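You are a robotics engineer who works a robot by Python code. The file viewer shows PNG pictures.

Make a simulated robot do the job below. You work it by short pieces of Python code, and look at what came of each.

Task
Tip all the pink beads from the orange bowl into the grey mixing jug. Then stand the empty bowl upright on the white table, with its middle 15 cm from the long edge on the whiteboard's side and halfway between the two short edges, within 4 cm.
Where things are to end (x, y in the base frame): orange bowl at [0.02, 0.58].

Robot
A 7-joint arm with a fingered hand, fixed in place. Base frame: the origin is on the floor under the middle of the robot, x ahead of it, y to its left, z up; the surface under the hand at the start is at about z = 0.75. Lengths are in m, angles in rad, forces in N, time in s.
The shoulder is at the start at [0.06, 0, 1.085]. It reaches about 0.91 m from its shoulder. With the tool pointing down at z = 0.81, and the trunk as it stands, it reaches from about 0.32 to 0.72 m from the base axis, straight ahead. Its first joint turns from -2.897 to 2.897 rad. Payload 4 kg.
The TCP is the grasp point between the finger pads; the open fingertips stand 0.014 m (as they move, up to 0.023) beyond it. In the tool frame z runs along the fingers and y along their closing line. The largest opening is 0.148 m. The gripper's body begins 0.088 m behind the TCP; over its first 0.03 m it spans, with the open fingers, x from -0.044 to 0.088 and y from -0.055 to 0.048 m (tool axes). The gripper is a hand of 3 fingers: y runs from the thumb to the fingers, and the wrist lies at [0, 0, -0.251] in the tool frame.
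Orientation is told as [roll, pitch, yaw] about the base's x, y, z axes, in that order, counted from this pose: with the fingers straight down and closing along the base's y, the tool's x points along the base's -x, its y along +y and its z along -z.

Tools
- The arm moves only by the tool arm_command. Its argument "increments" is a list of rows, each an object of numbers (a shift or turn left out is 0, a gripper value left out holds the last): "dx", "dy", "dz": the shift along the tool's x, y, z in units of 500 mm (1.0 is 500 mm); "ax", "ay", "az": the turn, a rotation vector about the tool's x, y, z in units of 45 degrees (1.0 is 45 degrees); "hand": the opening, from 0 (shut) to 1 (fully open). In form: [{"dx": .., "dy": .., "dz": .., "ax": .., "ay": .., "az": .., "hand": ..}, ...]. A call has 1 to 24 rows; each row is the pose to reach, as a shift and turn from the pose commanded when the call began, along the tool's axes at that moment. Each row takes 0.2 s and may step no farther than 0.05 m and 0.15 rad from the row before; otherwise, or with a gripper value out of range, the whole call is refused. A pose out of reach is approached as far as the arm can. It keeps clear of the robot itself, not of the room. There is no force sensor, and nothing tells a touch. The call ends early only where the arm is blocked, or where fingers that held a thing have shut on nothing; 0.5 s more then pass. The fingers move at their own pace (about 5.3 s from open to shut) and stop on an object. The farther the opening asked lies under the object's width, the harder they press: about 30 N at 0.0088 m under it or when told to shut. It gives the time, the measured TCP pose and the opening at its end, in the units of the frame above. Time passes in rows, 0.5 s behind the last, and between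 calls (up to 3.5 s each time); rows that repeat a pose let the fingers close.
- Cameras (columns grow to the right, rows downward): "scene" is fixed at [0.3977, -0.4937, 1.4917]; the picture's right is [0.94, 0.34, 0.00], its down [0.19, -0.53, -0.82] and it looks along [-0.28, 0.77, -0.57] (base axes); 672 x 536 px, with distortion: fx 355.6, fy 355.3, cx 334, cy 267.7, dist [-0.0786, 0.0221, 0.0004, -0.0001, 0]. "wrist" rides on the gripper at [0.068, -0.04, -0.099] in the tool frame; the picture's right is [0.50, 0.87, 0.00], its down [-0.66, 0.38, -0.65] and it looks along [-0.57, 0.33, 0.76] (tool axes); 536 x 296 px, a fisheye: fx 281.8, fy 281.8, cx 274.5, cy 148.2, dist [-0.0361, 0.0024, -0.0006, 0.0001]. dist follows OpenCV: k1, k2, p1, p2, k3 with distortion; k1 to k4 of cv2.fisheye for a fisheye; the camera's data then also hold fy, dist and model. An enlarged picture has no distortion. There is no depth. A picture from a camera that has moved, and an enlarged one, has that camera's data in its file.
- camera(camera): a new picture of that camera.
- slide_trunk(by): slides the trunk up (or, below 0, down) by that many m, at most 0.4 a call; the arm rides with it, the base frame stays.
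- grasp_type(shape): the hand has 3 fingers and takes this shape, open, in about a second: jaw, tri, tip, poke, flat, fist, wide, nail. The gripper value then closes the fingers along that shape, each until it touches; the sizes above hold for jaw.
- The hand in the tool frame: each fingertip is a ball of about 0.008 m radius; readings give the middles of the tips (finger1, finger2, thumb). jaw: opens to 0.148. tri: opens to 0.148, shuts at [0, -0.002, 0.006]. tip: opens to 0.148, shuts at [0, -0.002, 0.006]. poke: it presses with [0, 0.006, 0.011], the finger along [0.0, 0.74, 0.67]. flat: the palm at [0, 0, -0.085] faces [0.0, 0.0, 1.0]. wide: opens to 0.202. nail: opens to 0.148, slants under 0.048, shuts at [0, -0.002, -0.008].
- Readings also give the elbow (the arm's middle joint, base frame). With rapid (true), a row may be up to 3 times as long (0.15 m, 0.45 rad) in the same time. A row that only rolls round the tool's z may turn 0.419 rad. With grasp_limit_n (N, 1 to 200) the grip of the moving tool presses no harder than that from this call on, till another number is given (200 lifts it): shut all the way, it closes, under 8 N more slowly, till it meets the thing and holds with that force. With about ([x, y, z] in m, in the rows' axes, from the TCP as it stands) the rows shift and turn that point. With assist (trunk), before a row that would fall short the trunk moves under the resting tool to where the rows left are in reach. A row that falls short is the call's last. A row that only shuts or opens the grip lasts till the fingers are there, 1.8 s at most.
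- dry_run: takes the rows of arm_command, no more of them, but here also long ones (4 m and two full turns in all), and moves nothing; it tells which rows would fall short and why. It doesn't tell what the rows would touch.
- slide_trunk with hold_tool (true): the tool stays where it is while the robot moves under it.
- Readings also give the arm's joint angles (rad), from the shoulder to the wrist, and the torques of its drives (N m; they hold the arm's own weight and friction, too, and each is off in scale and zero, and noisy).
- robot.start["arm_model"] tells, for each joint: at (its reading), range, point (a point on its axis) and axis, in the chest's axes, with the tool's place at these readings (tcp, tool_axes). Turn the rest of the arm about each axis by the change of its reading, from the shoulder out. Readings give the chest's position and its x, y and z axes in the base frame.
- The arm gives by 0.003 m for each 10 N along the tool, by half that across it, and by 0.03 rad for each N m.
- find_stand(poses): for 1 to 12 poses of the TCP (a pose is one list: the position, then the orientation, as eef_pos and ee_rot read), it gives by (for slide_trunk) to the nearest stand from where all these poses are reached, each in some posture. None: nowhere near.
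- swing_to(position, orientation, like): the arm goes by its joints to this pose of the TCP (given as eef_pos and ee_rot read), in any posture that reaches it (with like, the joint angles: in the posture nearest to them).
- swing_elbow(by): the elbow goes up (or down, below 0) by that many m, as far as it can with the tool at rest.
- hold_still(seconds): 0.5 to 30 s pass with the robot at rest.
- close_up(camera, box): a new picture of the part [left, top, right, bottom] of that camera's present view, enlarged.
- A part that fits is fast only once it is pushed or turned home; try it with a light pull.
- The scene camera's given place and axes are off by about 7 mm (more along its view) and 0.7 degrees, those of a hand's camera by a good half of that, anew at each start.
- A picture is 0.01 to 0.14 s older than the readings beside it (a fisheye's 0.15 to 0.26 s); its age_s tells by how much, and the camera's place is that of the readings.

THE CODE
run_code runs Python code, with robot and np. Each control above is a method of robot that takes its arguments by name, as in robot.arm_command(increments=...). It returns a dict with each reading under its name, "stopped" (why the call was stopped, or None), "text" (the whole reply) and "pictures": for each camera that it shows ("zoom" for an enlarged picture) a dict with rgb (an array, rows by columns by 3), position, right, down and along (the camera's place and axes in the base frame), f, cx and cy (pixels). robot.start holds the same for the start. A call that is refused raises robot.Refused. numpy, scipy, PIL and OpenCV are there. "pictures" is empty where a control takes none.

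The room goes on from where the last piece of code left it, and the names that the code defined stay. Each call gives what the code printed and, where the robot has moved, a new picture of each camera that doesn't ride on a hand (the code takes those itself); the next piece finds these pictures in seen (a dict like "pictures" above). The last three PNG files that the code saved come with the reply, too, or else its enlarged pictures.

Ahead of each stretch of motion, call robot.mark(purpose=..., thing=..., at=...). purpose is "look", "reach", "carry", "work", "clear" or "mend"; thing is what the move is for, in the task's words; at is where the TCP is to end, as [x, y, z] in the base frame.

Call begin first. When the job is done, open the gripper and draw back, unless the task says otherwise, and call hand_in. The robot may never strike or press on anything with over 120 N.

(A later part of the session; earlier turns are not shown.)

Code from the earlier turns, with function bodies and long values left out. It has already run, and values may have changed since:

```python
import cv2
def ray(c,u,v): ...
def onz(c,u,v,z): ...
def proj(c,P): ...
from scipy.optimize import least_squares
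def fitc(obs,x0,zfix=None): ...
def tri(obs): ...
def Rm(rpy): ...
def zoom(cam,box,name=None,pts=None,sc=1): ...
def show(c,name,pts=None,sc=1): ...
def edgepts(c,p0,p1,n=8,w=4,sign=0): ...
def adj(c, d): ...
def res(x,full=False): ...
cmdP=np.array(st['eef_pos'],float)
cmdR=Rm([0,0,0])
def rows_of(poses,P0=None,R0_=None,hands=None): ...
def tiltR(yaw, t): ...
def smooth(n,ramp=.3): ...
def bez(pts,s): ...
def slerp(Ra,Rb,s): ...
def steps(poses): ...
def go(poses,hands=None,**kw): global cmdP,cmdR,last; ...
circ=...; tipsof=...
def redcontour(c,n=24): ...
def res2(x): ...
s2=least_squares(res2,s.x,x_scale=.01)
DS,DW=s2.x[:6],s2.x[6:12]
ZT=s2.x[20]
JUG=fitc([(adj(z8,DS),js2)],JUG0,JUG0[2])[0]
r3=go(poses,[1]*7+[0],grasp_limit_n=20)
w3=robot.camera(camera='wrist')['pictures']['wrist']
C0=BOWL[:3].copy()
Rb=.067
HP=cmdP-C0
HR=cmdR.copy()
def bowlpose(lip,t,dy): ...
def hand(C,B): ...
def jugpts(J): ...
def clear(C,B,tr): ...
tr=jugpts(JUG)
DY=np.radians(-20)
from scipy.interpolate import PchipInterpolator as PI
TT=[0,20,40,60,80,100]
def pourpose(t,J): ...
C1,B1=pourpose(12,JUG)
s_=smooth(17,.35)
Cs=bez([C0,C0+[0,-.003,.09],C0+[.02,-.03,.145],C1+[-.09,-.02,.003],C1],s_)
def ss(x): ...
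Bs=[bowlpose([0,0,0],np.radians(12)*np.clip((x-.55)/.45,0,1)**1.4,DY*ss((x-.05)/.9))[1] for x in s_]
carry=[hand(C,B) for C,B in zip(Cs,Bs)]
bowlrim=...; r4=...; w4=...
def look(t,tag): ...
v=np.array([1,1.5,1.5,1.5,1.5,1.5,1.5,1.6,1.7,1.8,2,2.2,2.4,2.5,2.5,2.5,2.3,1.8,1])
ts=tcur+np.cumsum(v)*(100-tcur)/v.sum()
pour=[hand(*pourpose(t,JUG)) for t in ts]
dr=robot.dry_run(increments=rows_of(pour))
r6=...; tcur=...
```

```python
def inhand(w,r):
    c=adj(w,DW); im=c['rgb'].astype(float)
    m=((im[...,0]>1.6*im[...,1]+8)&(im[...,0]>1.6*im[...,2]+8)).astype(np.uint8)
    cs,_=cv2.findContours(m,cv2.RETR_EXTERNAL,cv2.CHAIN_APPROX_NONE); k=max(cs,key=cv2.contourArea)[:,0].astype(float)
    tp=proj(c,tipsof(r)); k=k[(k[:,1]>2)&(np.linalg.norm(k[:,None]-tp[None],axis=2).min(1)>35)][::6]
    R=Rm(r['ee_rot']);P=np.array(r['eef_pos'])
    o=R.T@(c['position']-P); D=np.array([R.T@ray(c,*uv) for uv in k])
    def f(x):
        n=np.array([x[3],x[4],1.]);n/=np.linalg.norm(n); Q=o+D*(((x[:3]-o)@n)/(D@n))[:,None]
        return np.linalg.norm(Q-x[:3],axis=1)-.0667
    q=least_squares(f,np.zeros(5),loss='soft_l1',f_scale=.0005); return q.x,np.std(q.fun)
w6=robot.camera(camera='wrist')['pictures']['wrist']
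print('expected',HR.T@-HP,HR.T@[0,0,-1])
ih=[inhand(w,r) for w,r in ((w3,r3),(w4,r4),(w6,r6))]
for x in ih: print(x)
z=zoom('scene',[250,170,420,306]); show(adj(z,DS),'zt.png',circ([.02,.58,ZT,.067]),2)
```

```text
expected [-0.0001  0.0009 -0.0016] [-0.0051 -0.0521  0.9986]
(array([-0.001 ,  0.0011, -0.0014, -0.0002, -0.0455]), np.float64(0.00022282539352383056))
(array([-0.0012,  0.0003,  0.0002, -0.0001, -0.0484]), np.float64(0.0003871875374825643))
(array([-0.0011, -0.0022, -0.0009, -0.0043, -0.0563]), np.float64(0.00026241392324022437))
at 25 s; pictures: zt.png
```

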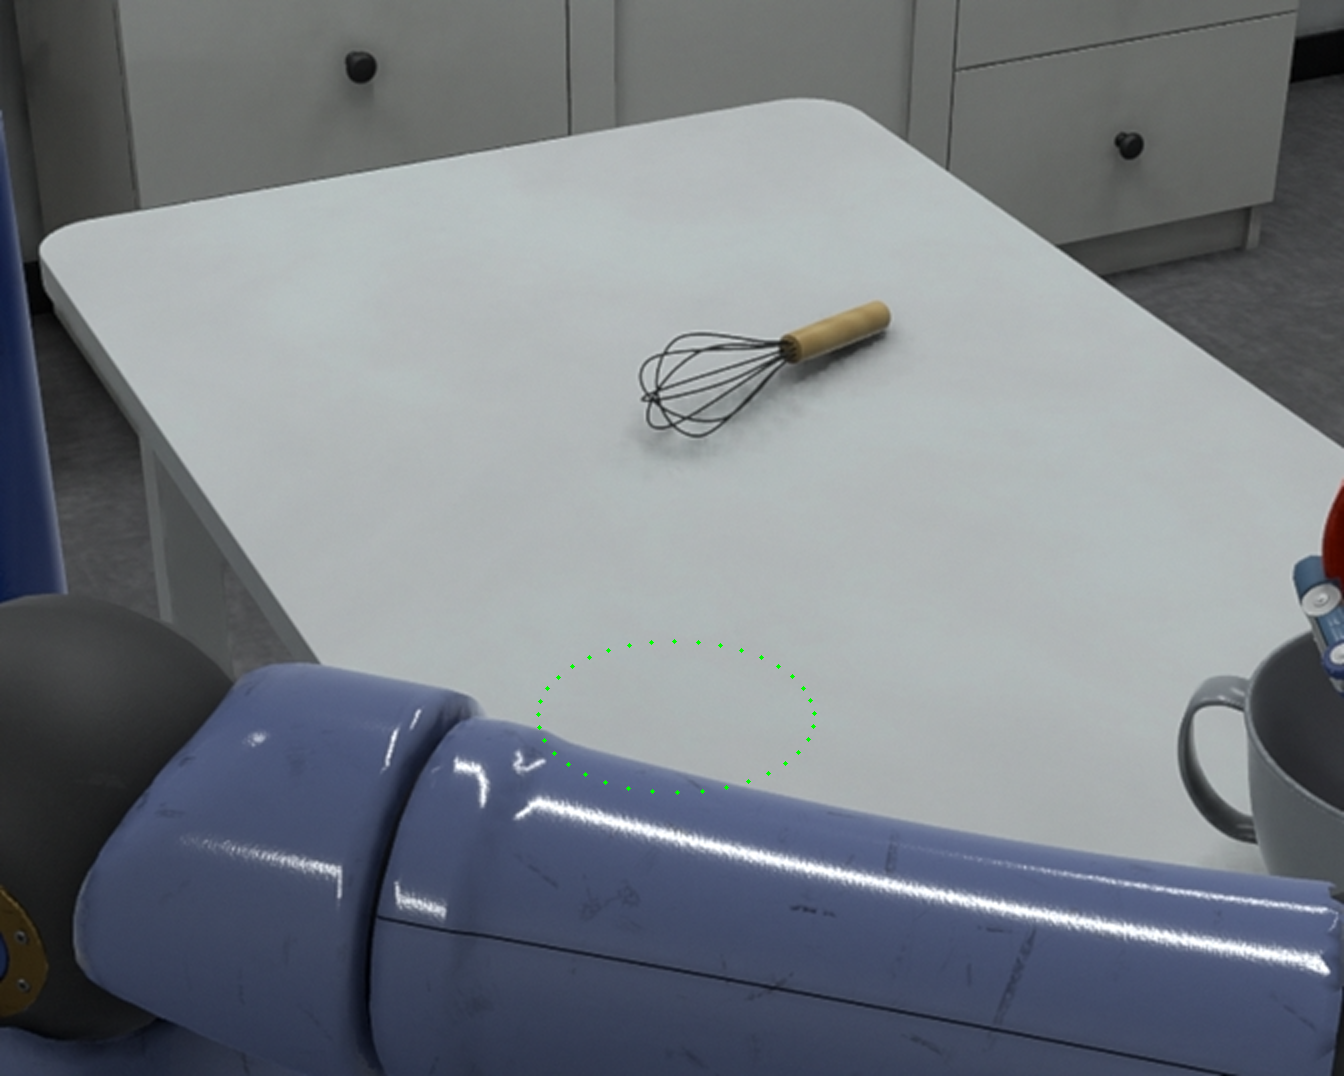

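```python
Ca,Ba=pourpose(100,JUG)
shift=HR@(ih[2][0][:3]-ih[0][0][:3])
Cend=np.array([.021,.581,C0[2]])-shift
Cab=Cend+[0,0,.018]
s_=smooth(24,.3)
Cs=bez([Ca,Ca+[-.025,.03,.03],[.22,.585,.98],Cab+[0,0,.14],Cab],s_**1.15)
tt=np.r_[100*(1-smooth(21,.3)),np.zeros(3)]
Bs=[bowlpose([0,0,0],np.radians(t),DY*(1-ss(x)))[1] for t,x in zip(tt,s_)]
back=[hand(C,B) for C,B in zip(Cs,Bs)]
for (P,R),C,B,t in zip(back,Cs,Bs,tt): print(C,t.round(1),*clear(C,B,tr),P-R[:,2]*.251,np.linalg.norm(P-R[:,2]*.251-[.06,0,1.086]).round(3))
dr=robot.dry_run(increments=rows_of(back)); print(dr['text'],steps(back))
if 'every row is in reach' in dr['text'] and min(min(clear(C,B,tr)) for C,B in zip(Cs,Bs))>.015 and steps(back)[1]<.149:
    robot.mark(purpose='carry',thing='orange bowl',at=hand(Cend,np.eye(3))[0].tolist())
    r7=go(back)
    w7=robot.camera(camera='wrist')['pictures']['wrist']; print(inhand(w7,r7))
    pts=np.vstack([bowlrim(Cab+shift,np.eye(3)),circ(JUG)])
    show(adj(w7,DW),'w7.png',pts,2)
    z=zoom('scene',[280,170,490,338]); show(adj(z,DS),'z12.png',pts,2)
```

```text
[0.3789 0.539  0.9486] 99.7 0.0535 0.0168 [0.4717 0.3129 0.8989] 0.55
[0.3775 0.5405 0.9501] 98.2 0.0535 0.021 [0.4708 0.3133 0.9066] 0.547
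[0.3735 0.5438 0.9533] 95.3 0.0533 0.0298 [0.4678 0.3151 0.9222] 0.541
[0.3652 0.5487 0.9577] 91.0 0.0518 0.043 [0.461  0.3188 0.9454] 0.531
[0.3518 0.5543 0.962 ] 85.5 0.0491 0.0521 [0.4493 0.325  0.9738] 0.519
[0.3337 0.5596 0.9655] 79.2 0.046 0.0567 [0.4328 0.3341 1.0043] 0.507
[0.3122 0.5644 0.9675] 72.7 0.0444 0.0591 [0.4126 0.3459 1.0339] 0.497
[0.2892 0.5683 0.9681] 66.2 0.0456 0.0624 [0.3899 0.3601 1.0612] 0.489
[0.2652 0.5716 0.9673] 59.7 0.0487 0.062 [0.3652 0.3763 1.0859] 0.485
[0.2407 0.5744 0.9652] 53.2 0.0497 0.0637 [0.3381 0.3945 1.1079] 0.483
[0.2157 0.5767 0.9618] 46.8 0.0541 0.0696 [0.3087 0.4142 1.1266] 0.485
[0.1903 0.5786 0.957 ] 40.3 0.0624 0.0791 [0.2768 0.4352 1.1419] 0.489
[0.1649 0.5802 0.9506] 33.8 0.0739 0.0832 [0.2424 0.457  1.1532] 0.497
[0.1395 0.5815 0.9425] 27.3 0.0877 0.0911 [0.2058 0.4793 1.1601] 0.506
[0.1145 0.5825 0.9321] 20.8 0.1036 0.1023 [0.1672 0.5016 1.1621] 0.519
[0.0903 0.5832 0.9192] 14.5 0.1202 0.1158 [0.1281 0.523  1.1583] 0.532
[0.0678 0.5837 0.9032] 9.0 0.1369 0.1303 [0.091  0.5415 1.1479] 0.546
[0.0484 0.584  0.8838] 4.7 0.1523 0.1441 [0.0595 0.5558 1.1313] 0.558
[0.0344 0.5842 0.8626] 1.8 0.1648 0.1553 [0.0371 0.565  1.1113] 0.566
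[0.0263 0.5842 0.8426] 0.3 0.1735 0.163 [0.0248 0.5695 1.0916] 0.571
[0.0229 0.5842 0.8265] 0.0 0.1792 0.1671 [0.0204 0.5705 1.0756] 0.572
[0.0219 0.5842 0.8158] 0.0 0.1825 0.1686 [0.0194 0.5705 1.0648] 0.572
[0.0217 0.5842 0.8105] 0.0 0.184 0.1691 [0.0192 0.5705 1.0595] 0.573
[0.0217 0.5842 0.8093] 0.0 0.1843 0.1691 [0.0192 0.5705 1.0583] 0.573
every row is in reach
fingertips at the last pose, as now bent (base frame): [[-0.029, 0.63, 0.804], [0.089, 0.599, 0.804], [0.004, 0.515, 0.799]] (np.float64(0.02761908875439342), 0.11705370950594099)
t: 29.6
eef_pos: [0.0216, 0.5831, 0.8082]
ee_rot: [0.052, 0.009, -0.264]
opening: 0.1245
shape: jaw
fingertips: [[0.0603, 0.0312, 0.0063], [-0.0609, 0.0317, 0.0053], [0.0003, -0.0711, 0.0064]]
joint angles: [-1.662, 0.986, -0.037, 1.288, 0.028, 0.815, 0.318]
joint torques: [-0.15, -18.69, 0.3, -5.64, 0.07, -0.05, -0.03]
elbow: [0.0356, 0.3009, 1.2398]
joints allow a turn about the tool's z of: [1.396, -3.84]
trunk travel left (down, up): [-0.52, 0.07]
chest position: [0.0003, -0.0003, 1.0861]
chest axes: [[1.0, 0.0, 0.0001], [0.0, 1.0, -0.0003], [-0.0001, 0.0003, 1.0]]
stopped None err [ 0.0002 -0.0003  0.0005] [ 0.0009  0.0038 -0.0023]
(array([ 0.0001, -0.0014, -0.0026,  0.0002, -0.048 ]), np.float64(0.0002478557284903522))
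at 30 s; pictures: scene, w7.png, z12.png
```

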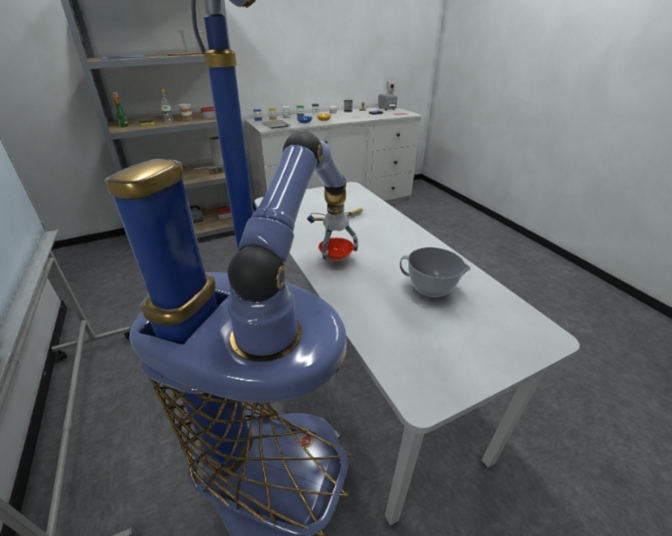

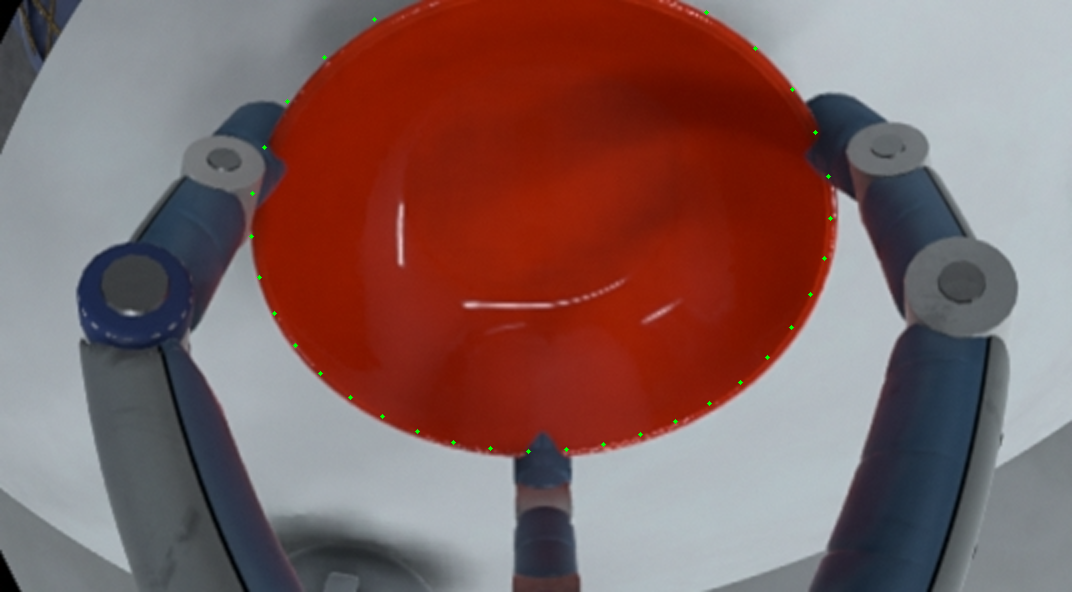

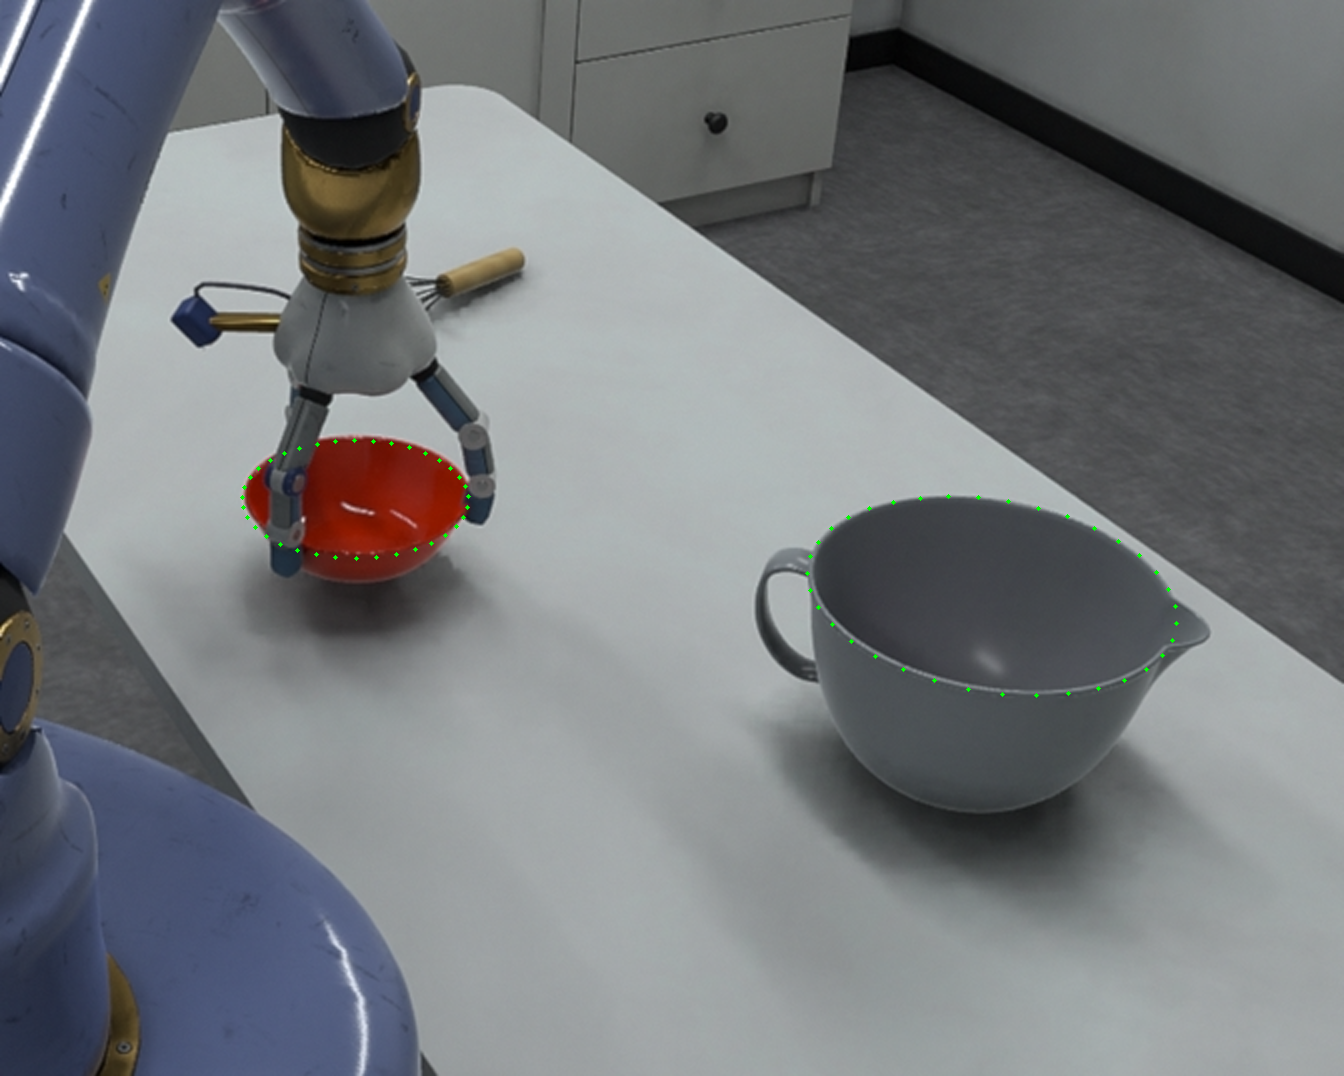

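```python
Pd=np.array([.021,.5825,.788])
robot.mark(purpose='carry',thing='orange bowl',at=Pd.tolist())
go([(p,cmdR) for p in bez([cmdP,Pd],[.2,.55,.85,1])])
robot.mark(purpose='clear',thing='orange bowl',at=Pd.tolist())
r8=go([(cmdP,cmdR)],[1])
w8=robot.camera(camera='wrist')['pictures']['wrist']; print(inhand(w8,r8))
show(adj(w8,DW),'w8.png',circ([.02,.58,C0[2],.067]),2)
```

```text
t: 30.7
eef_pos: [0.0202, 0.5828, 0.7872]
ee_rot: [0.052, 0.009, -0.264]
opening: 0.1245
shape: jaw
fingertips: [[0.0603, 0.0312, 0.0063], [-0.0609, 0.0317, 0.0053], [0.0003, -0.0711, 0.0064]]
joint angles: [-1.662, 1.025, -0.033, 1.279, 0.028, 0.784, 0.321]
joint torques: [-0.09, -19.22, 0.47, -5.27, 0.04, -0.06, -0.08]
elbow: [0.035, 0.3089, 1.2278]
joints allow a turn about the tool's z of: [1.396, -3.84]
trunk travel left (down, up): [-0.52, 0.07]
chest position: [0.0003, -0.0003, 1.0861]
chest axes: [[1.0, 0.0, 0.0001], [0.0, 1.0, -0.0003], [-0.0001, 0.0003, 1.0]]
stopped None err [-0.0008  0.0003 -0.0008] [ 0.0009  0.0038 -0.0023]
t: 32.1
eef_pos: [0.0203, 0.5827, 0.7877]
ee_rot: [0.052, 0.009, -0.264]
opening: 0.1477
shape: jaw
fingertips: [[0.0705, 0.0413, 0.0061], [-0.0719, 0.0417, 0.0064], [0.0003, -0.0824, 0.0067]]
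joint angles: [-1.662, 1.025, -0.033, 1.281, 0.028, 0.784, 0.321]
joint torques: [-0.29, -18.62, 0.44, -5.5, 0.05, -0.01, -0.05]
elbow: [0.0336, 0.3058, 1.2262]
joints allow a turn about the tool's z of: [1.396, -3.84]
trunk travel left (down, up): [-0.52, 0.07]
chest position: [0.0003, -0.0004, 1.0861]
chest axes: [[1.0, 0.0, 0.0001], [0.0, 1.0, -0.0003], [-0.0001, 0.0003, 1.0]]
stopped None err [-0.0007  0.0002 -0.0003] [ 0.0009  0.0038 -0.0023]
(array([-0.0005, -0.0017, -0.0022, -0.0036, -0.0553]), np.float64(0.00023203858472509574))
at 32 s; pictures: scene, w8.png
```

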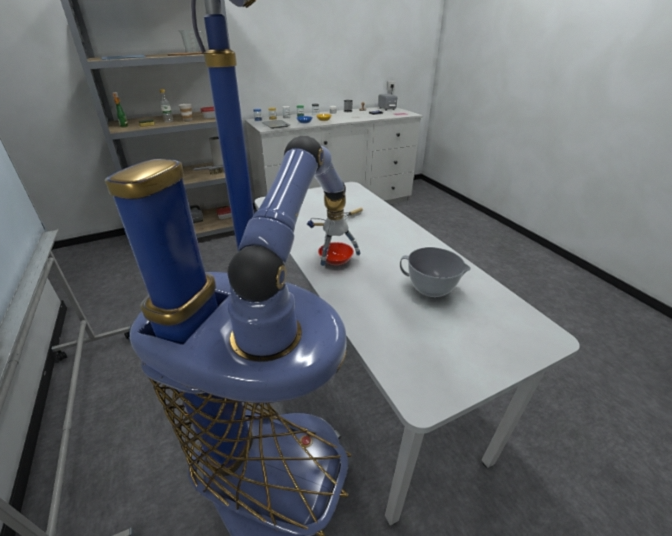

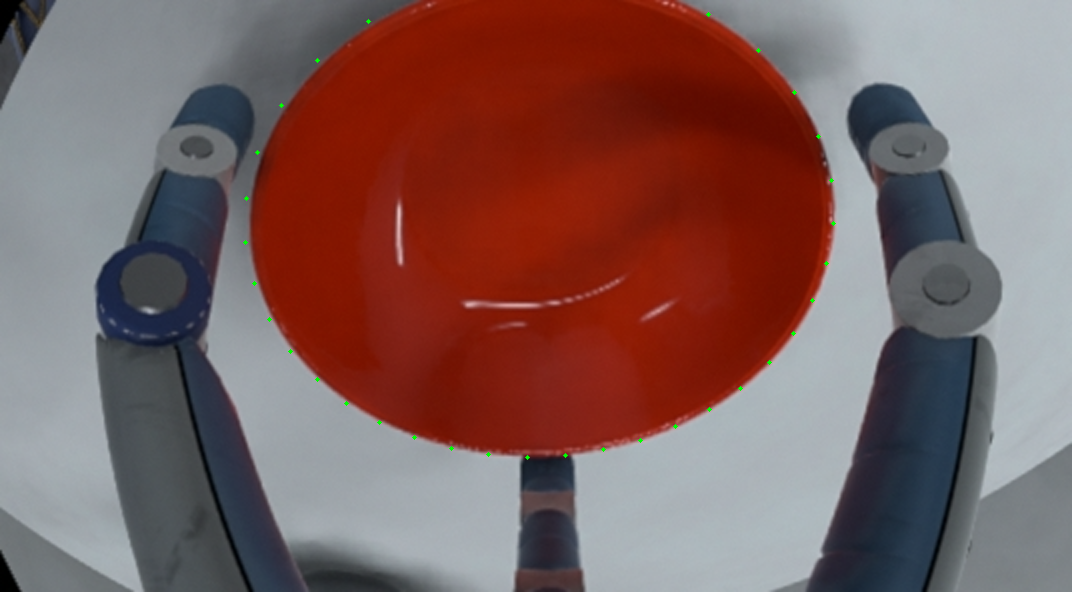

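```python
Pe=np.array([.13,.49,1.12])
poses=[(p,cmdR) for p in bez([cmdP,cmdP+[0,-.003,.1],cmdP+[0,-.003,.17],cmdP+[.01,-.012,.25],Pe],smooth(13))]
dr=robot.dry_run(increments=rows_of(poses)); print(dr['text'],steps(poses))
robot.mark(purpose='clear',thing='orange bowl',at=Pe.tolist())
r9=go(poses)
w9=robot.camera(camera='wrist')['pictures']['wrist']
show(w9,'w9.png',None,2)
u,v=proj(adj(w9,DW),JUG[:3]-[0,0,.03])[0]
zj=zoom('wrist',[int(u-70),int(v-70),int(u+70),int(min(295,v+70))],'zj.png',None,2)
z=zoom('scene',[290,190,600,438]); show(adj(z,DS),'z13.png',circ([.02,.58,C0[2],.067],18),2)
```

```text
every row is in reach
fingertips at the last pose, as now bent (base frame): [[0.072, 0.548, 1.117], [0.21, 0.512, 1.116], [0.109, 0.411, 1.11]] (np.float64(0.040203196464340195), 0.0)
t: 35.0
eef_pos: [0.1319, 0.4915, 1.1227]
ee_rot: [0.052, 0.007, -0.264]
opening: 0.1471
shape: jaw
fingertips: [[0.0705, 0.0413, 0.0061], [-0.0719, 0.0417, 0.0064], [0.0003, -0.0824, 0.0067]]
joint angles: [-1.478, 0.375, -0.073, 1.349, 0.03, 1.365, 0.101]
joint torques: [-0.9, -12.19, 0.36, -6.66, -0.05, 0.09, 0.02]
elbow: [0.0772, 0.1561, 1.3836]
joints allow a turn about the tool's z of: [2.967, -3.316]
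trunk travel left (down, up): [-0.52, 0.07]
chest position: [0.0003, -0.0005, 1.0863]
chest axes: [[1.0, 0.0, 0.0001], [0.0, 1.0, -0.0002], [-0.0001, 0.0002, 1.0]]
stopped None err [0.0019 0.0015 0.0027] [ 0.0004  0.0018 -0.0023]
at 35 s; pictures: scene, w9.png, zj.png, z13.png
```

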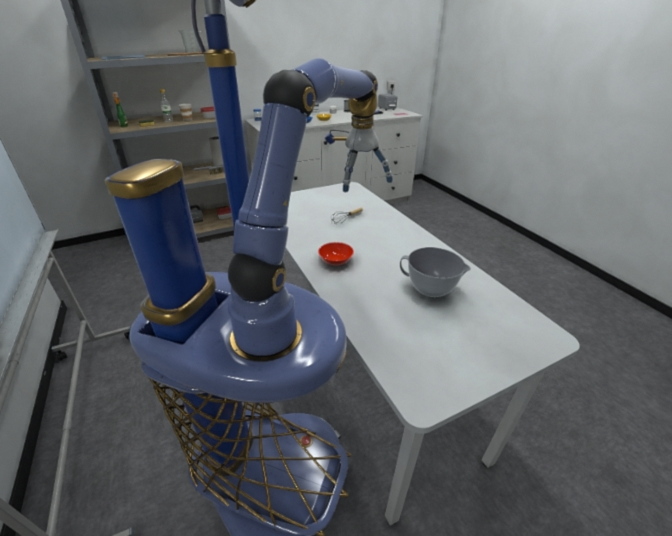

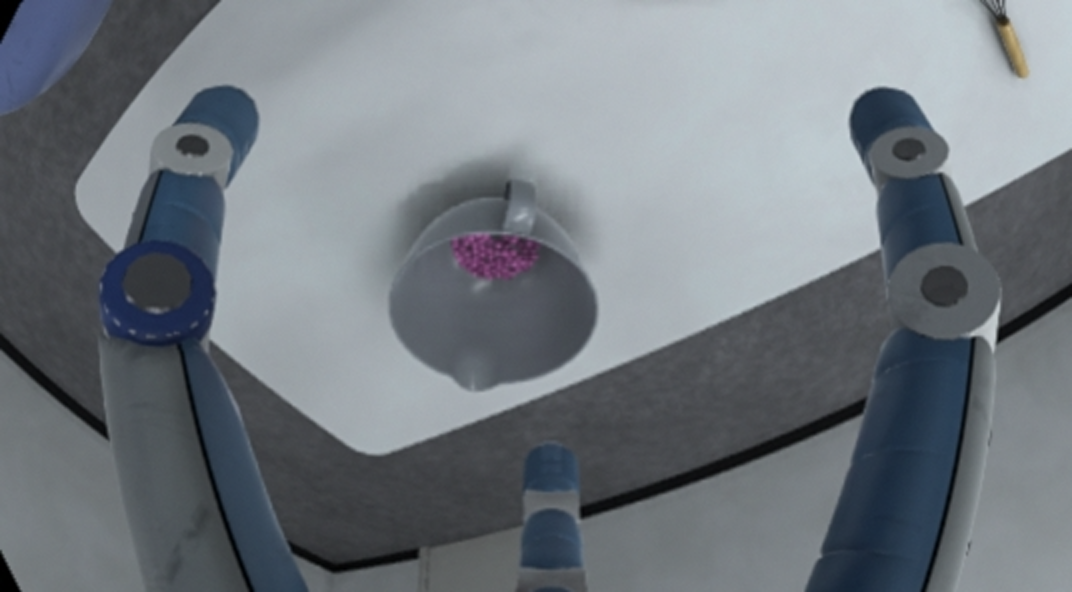

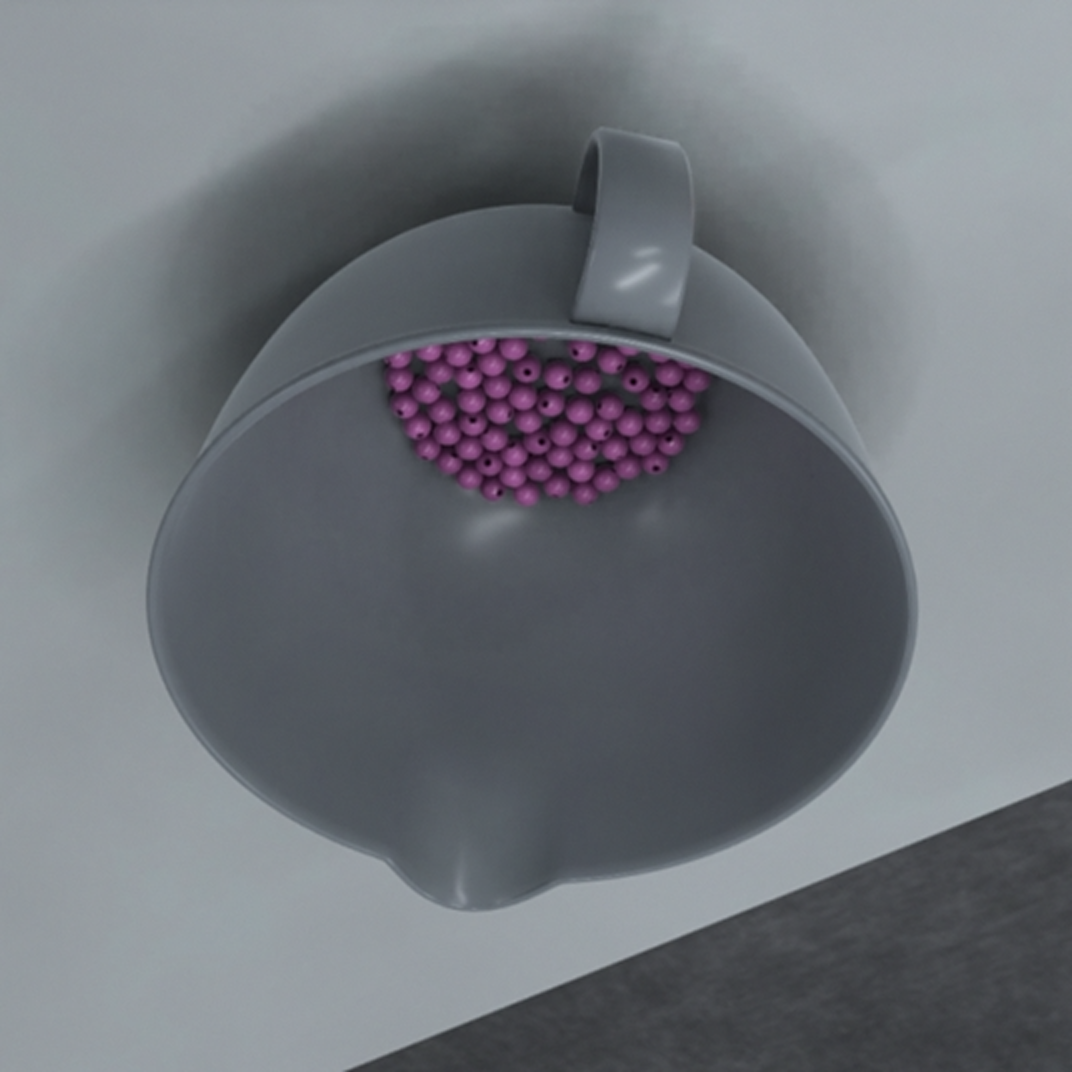

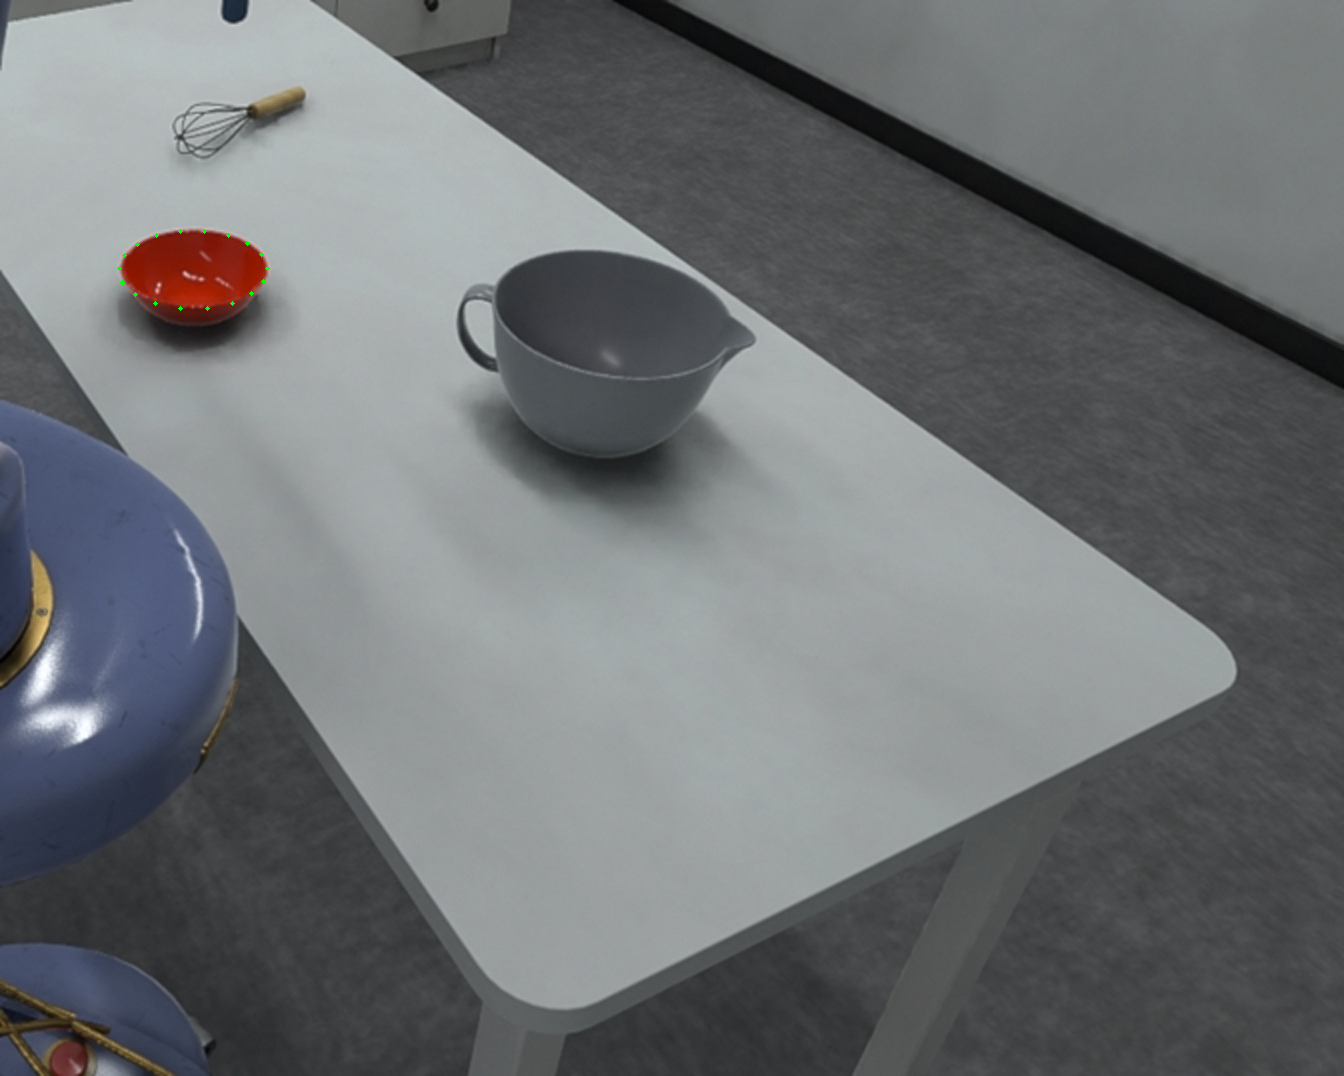

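```python
x=inhand(w8,r8)[0]; c=np.array(r8['eef_pos'])+Rm(r8['ee_rot'])@x[:3]
th,a0_,a1_,b0_,b1_=s2.x[21:26]
print('bowl',c,'from long edge',c[0]*np.cos(th)+c[1]*np.sin(th)-a0_,'off the middle',-c[0]*np.sin(th)+c[1]*np.cos(th)-(b0_+b1_)/2)
hits=[]
for l in range(0,672,168):
    for t in range(134,536,134):
        z=zoom('scene',[l,t,l+168,t+134]); im=z['rgb'].astype(int)
        m=(im[...,0]-im[...,1]>25)&(im[...,2]-im[...,1]>18)&(im[...,0]>=im[...,2]-5)
        if m.sum(): hits.append((l,t,int(m.sum()),np.argwhere(m).mean(0)))
print('pink hits',hits)
z=zoom('scene',[300,225,375,285]); show(adj(z,DS),'zf.png',circ([.02,.58,C0[2],.067],18))
```

```text
bowl [0.0204 0.5808 0.7898] from long edge 0.1427306374275728 off the middle 0.0003438529132949175
pink hits []
at 35 s; pictures: zf.png
```

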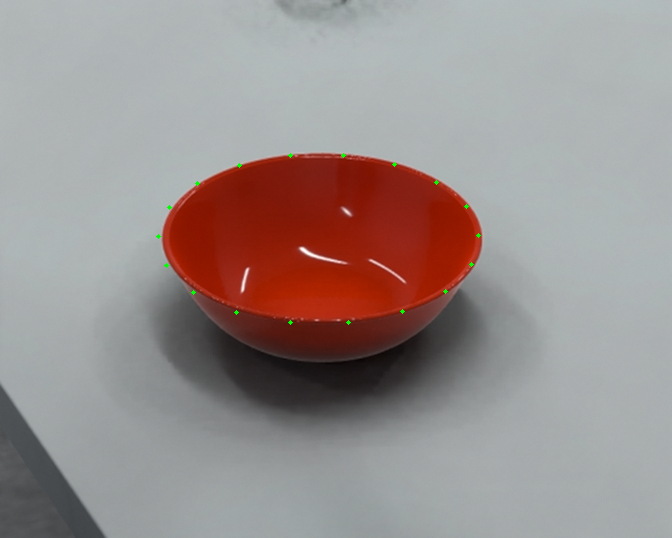

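Request:
hand_in()

```text
Handed in.
```

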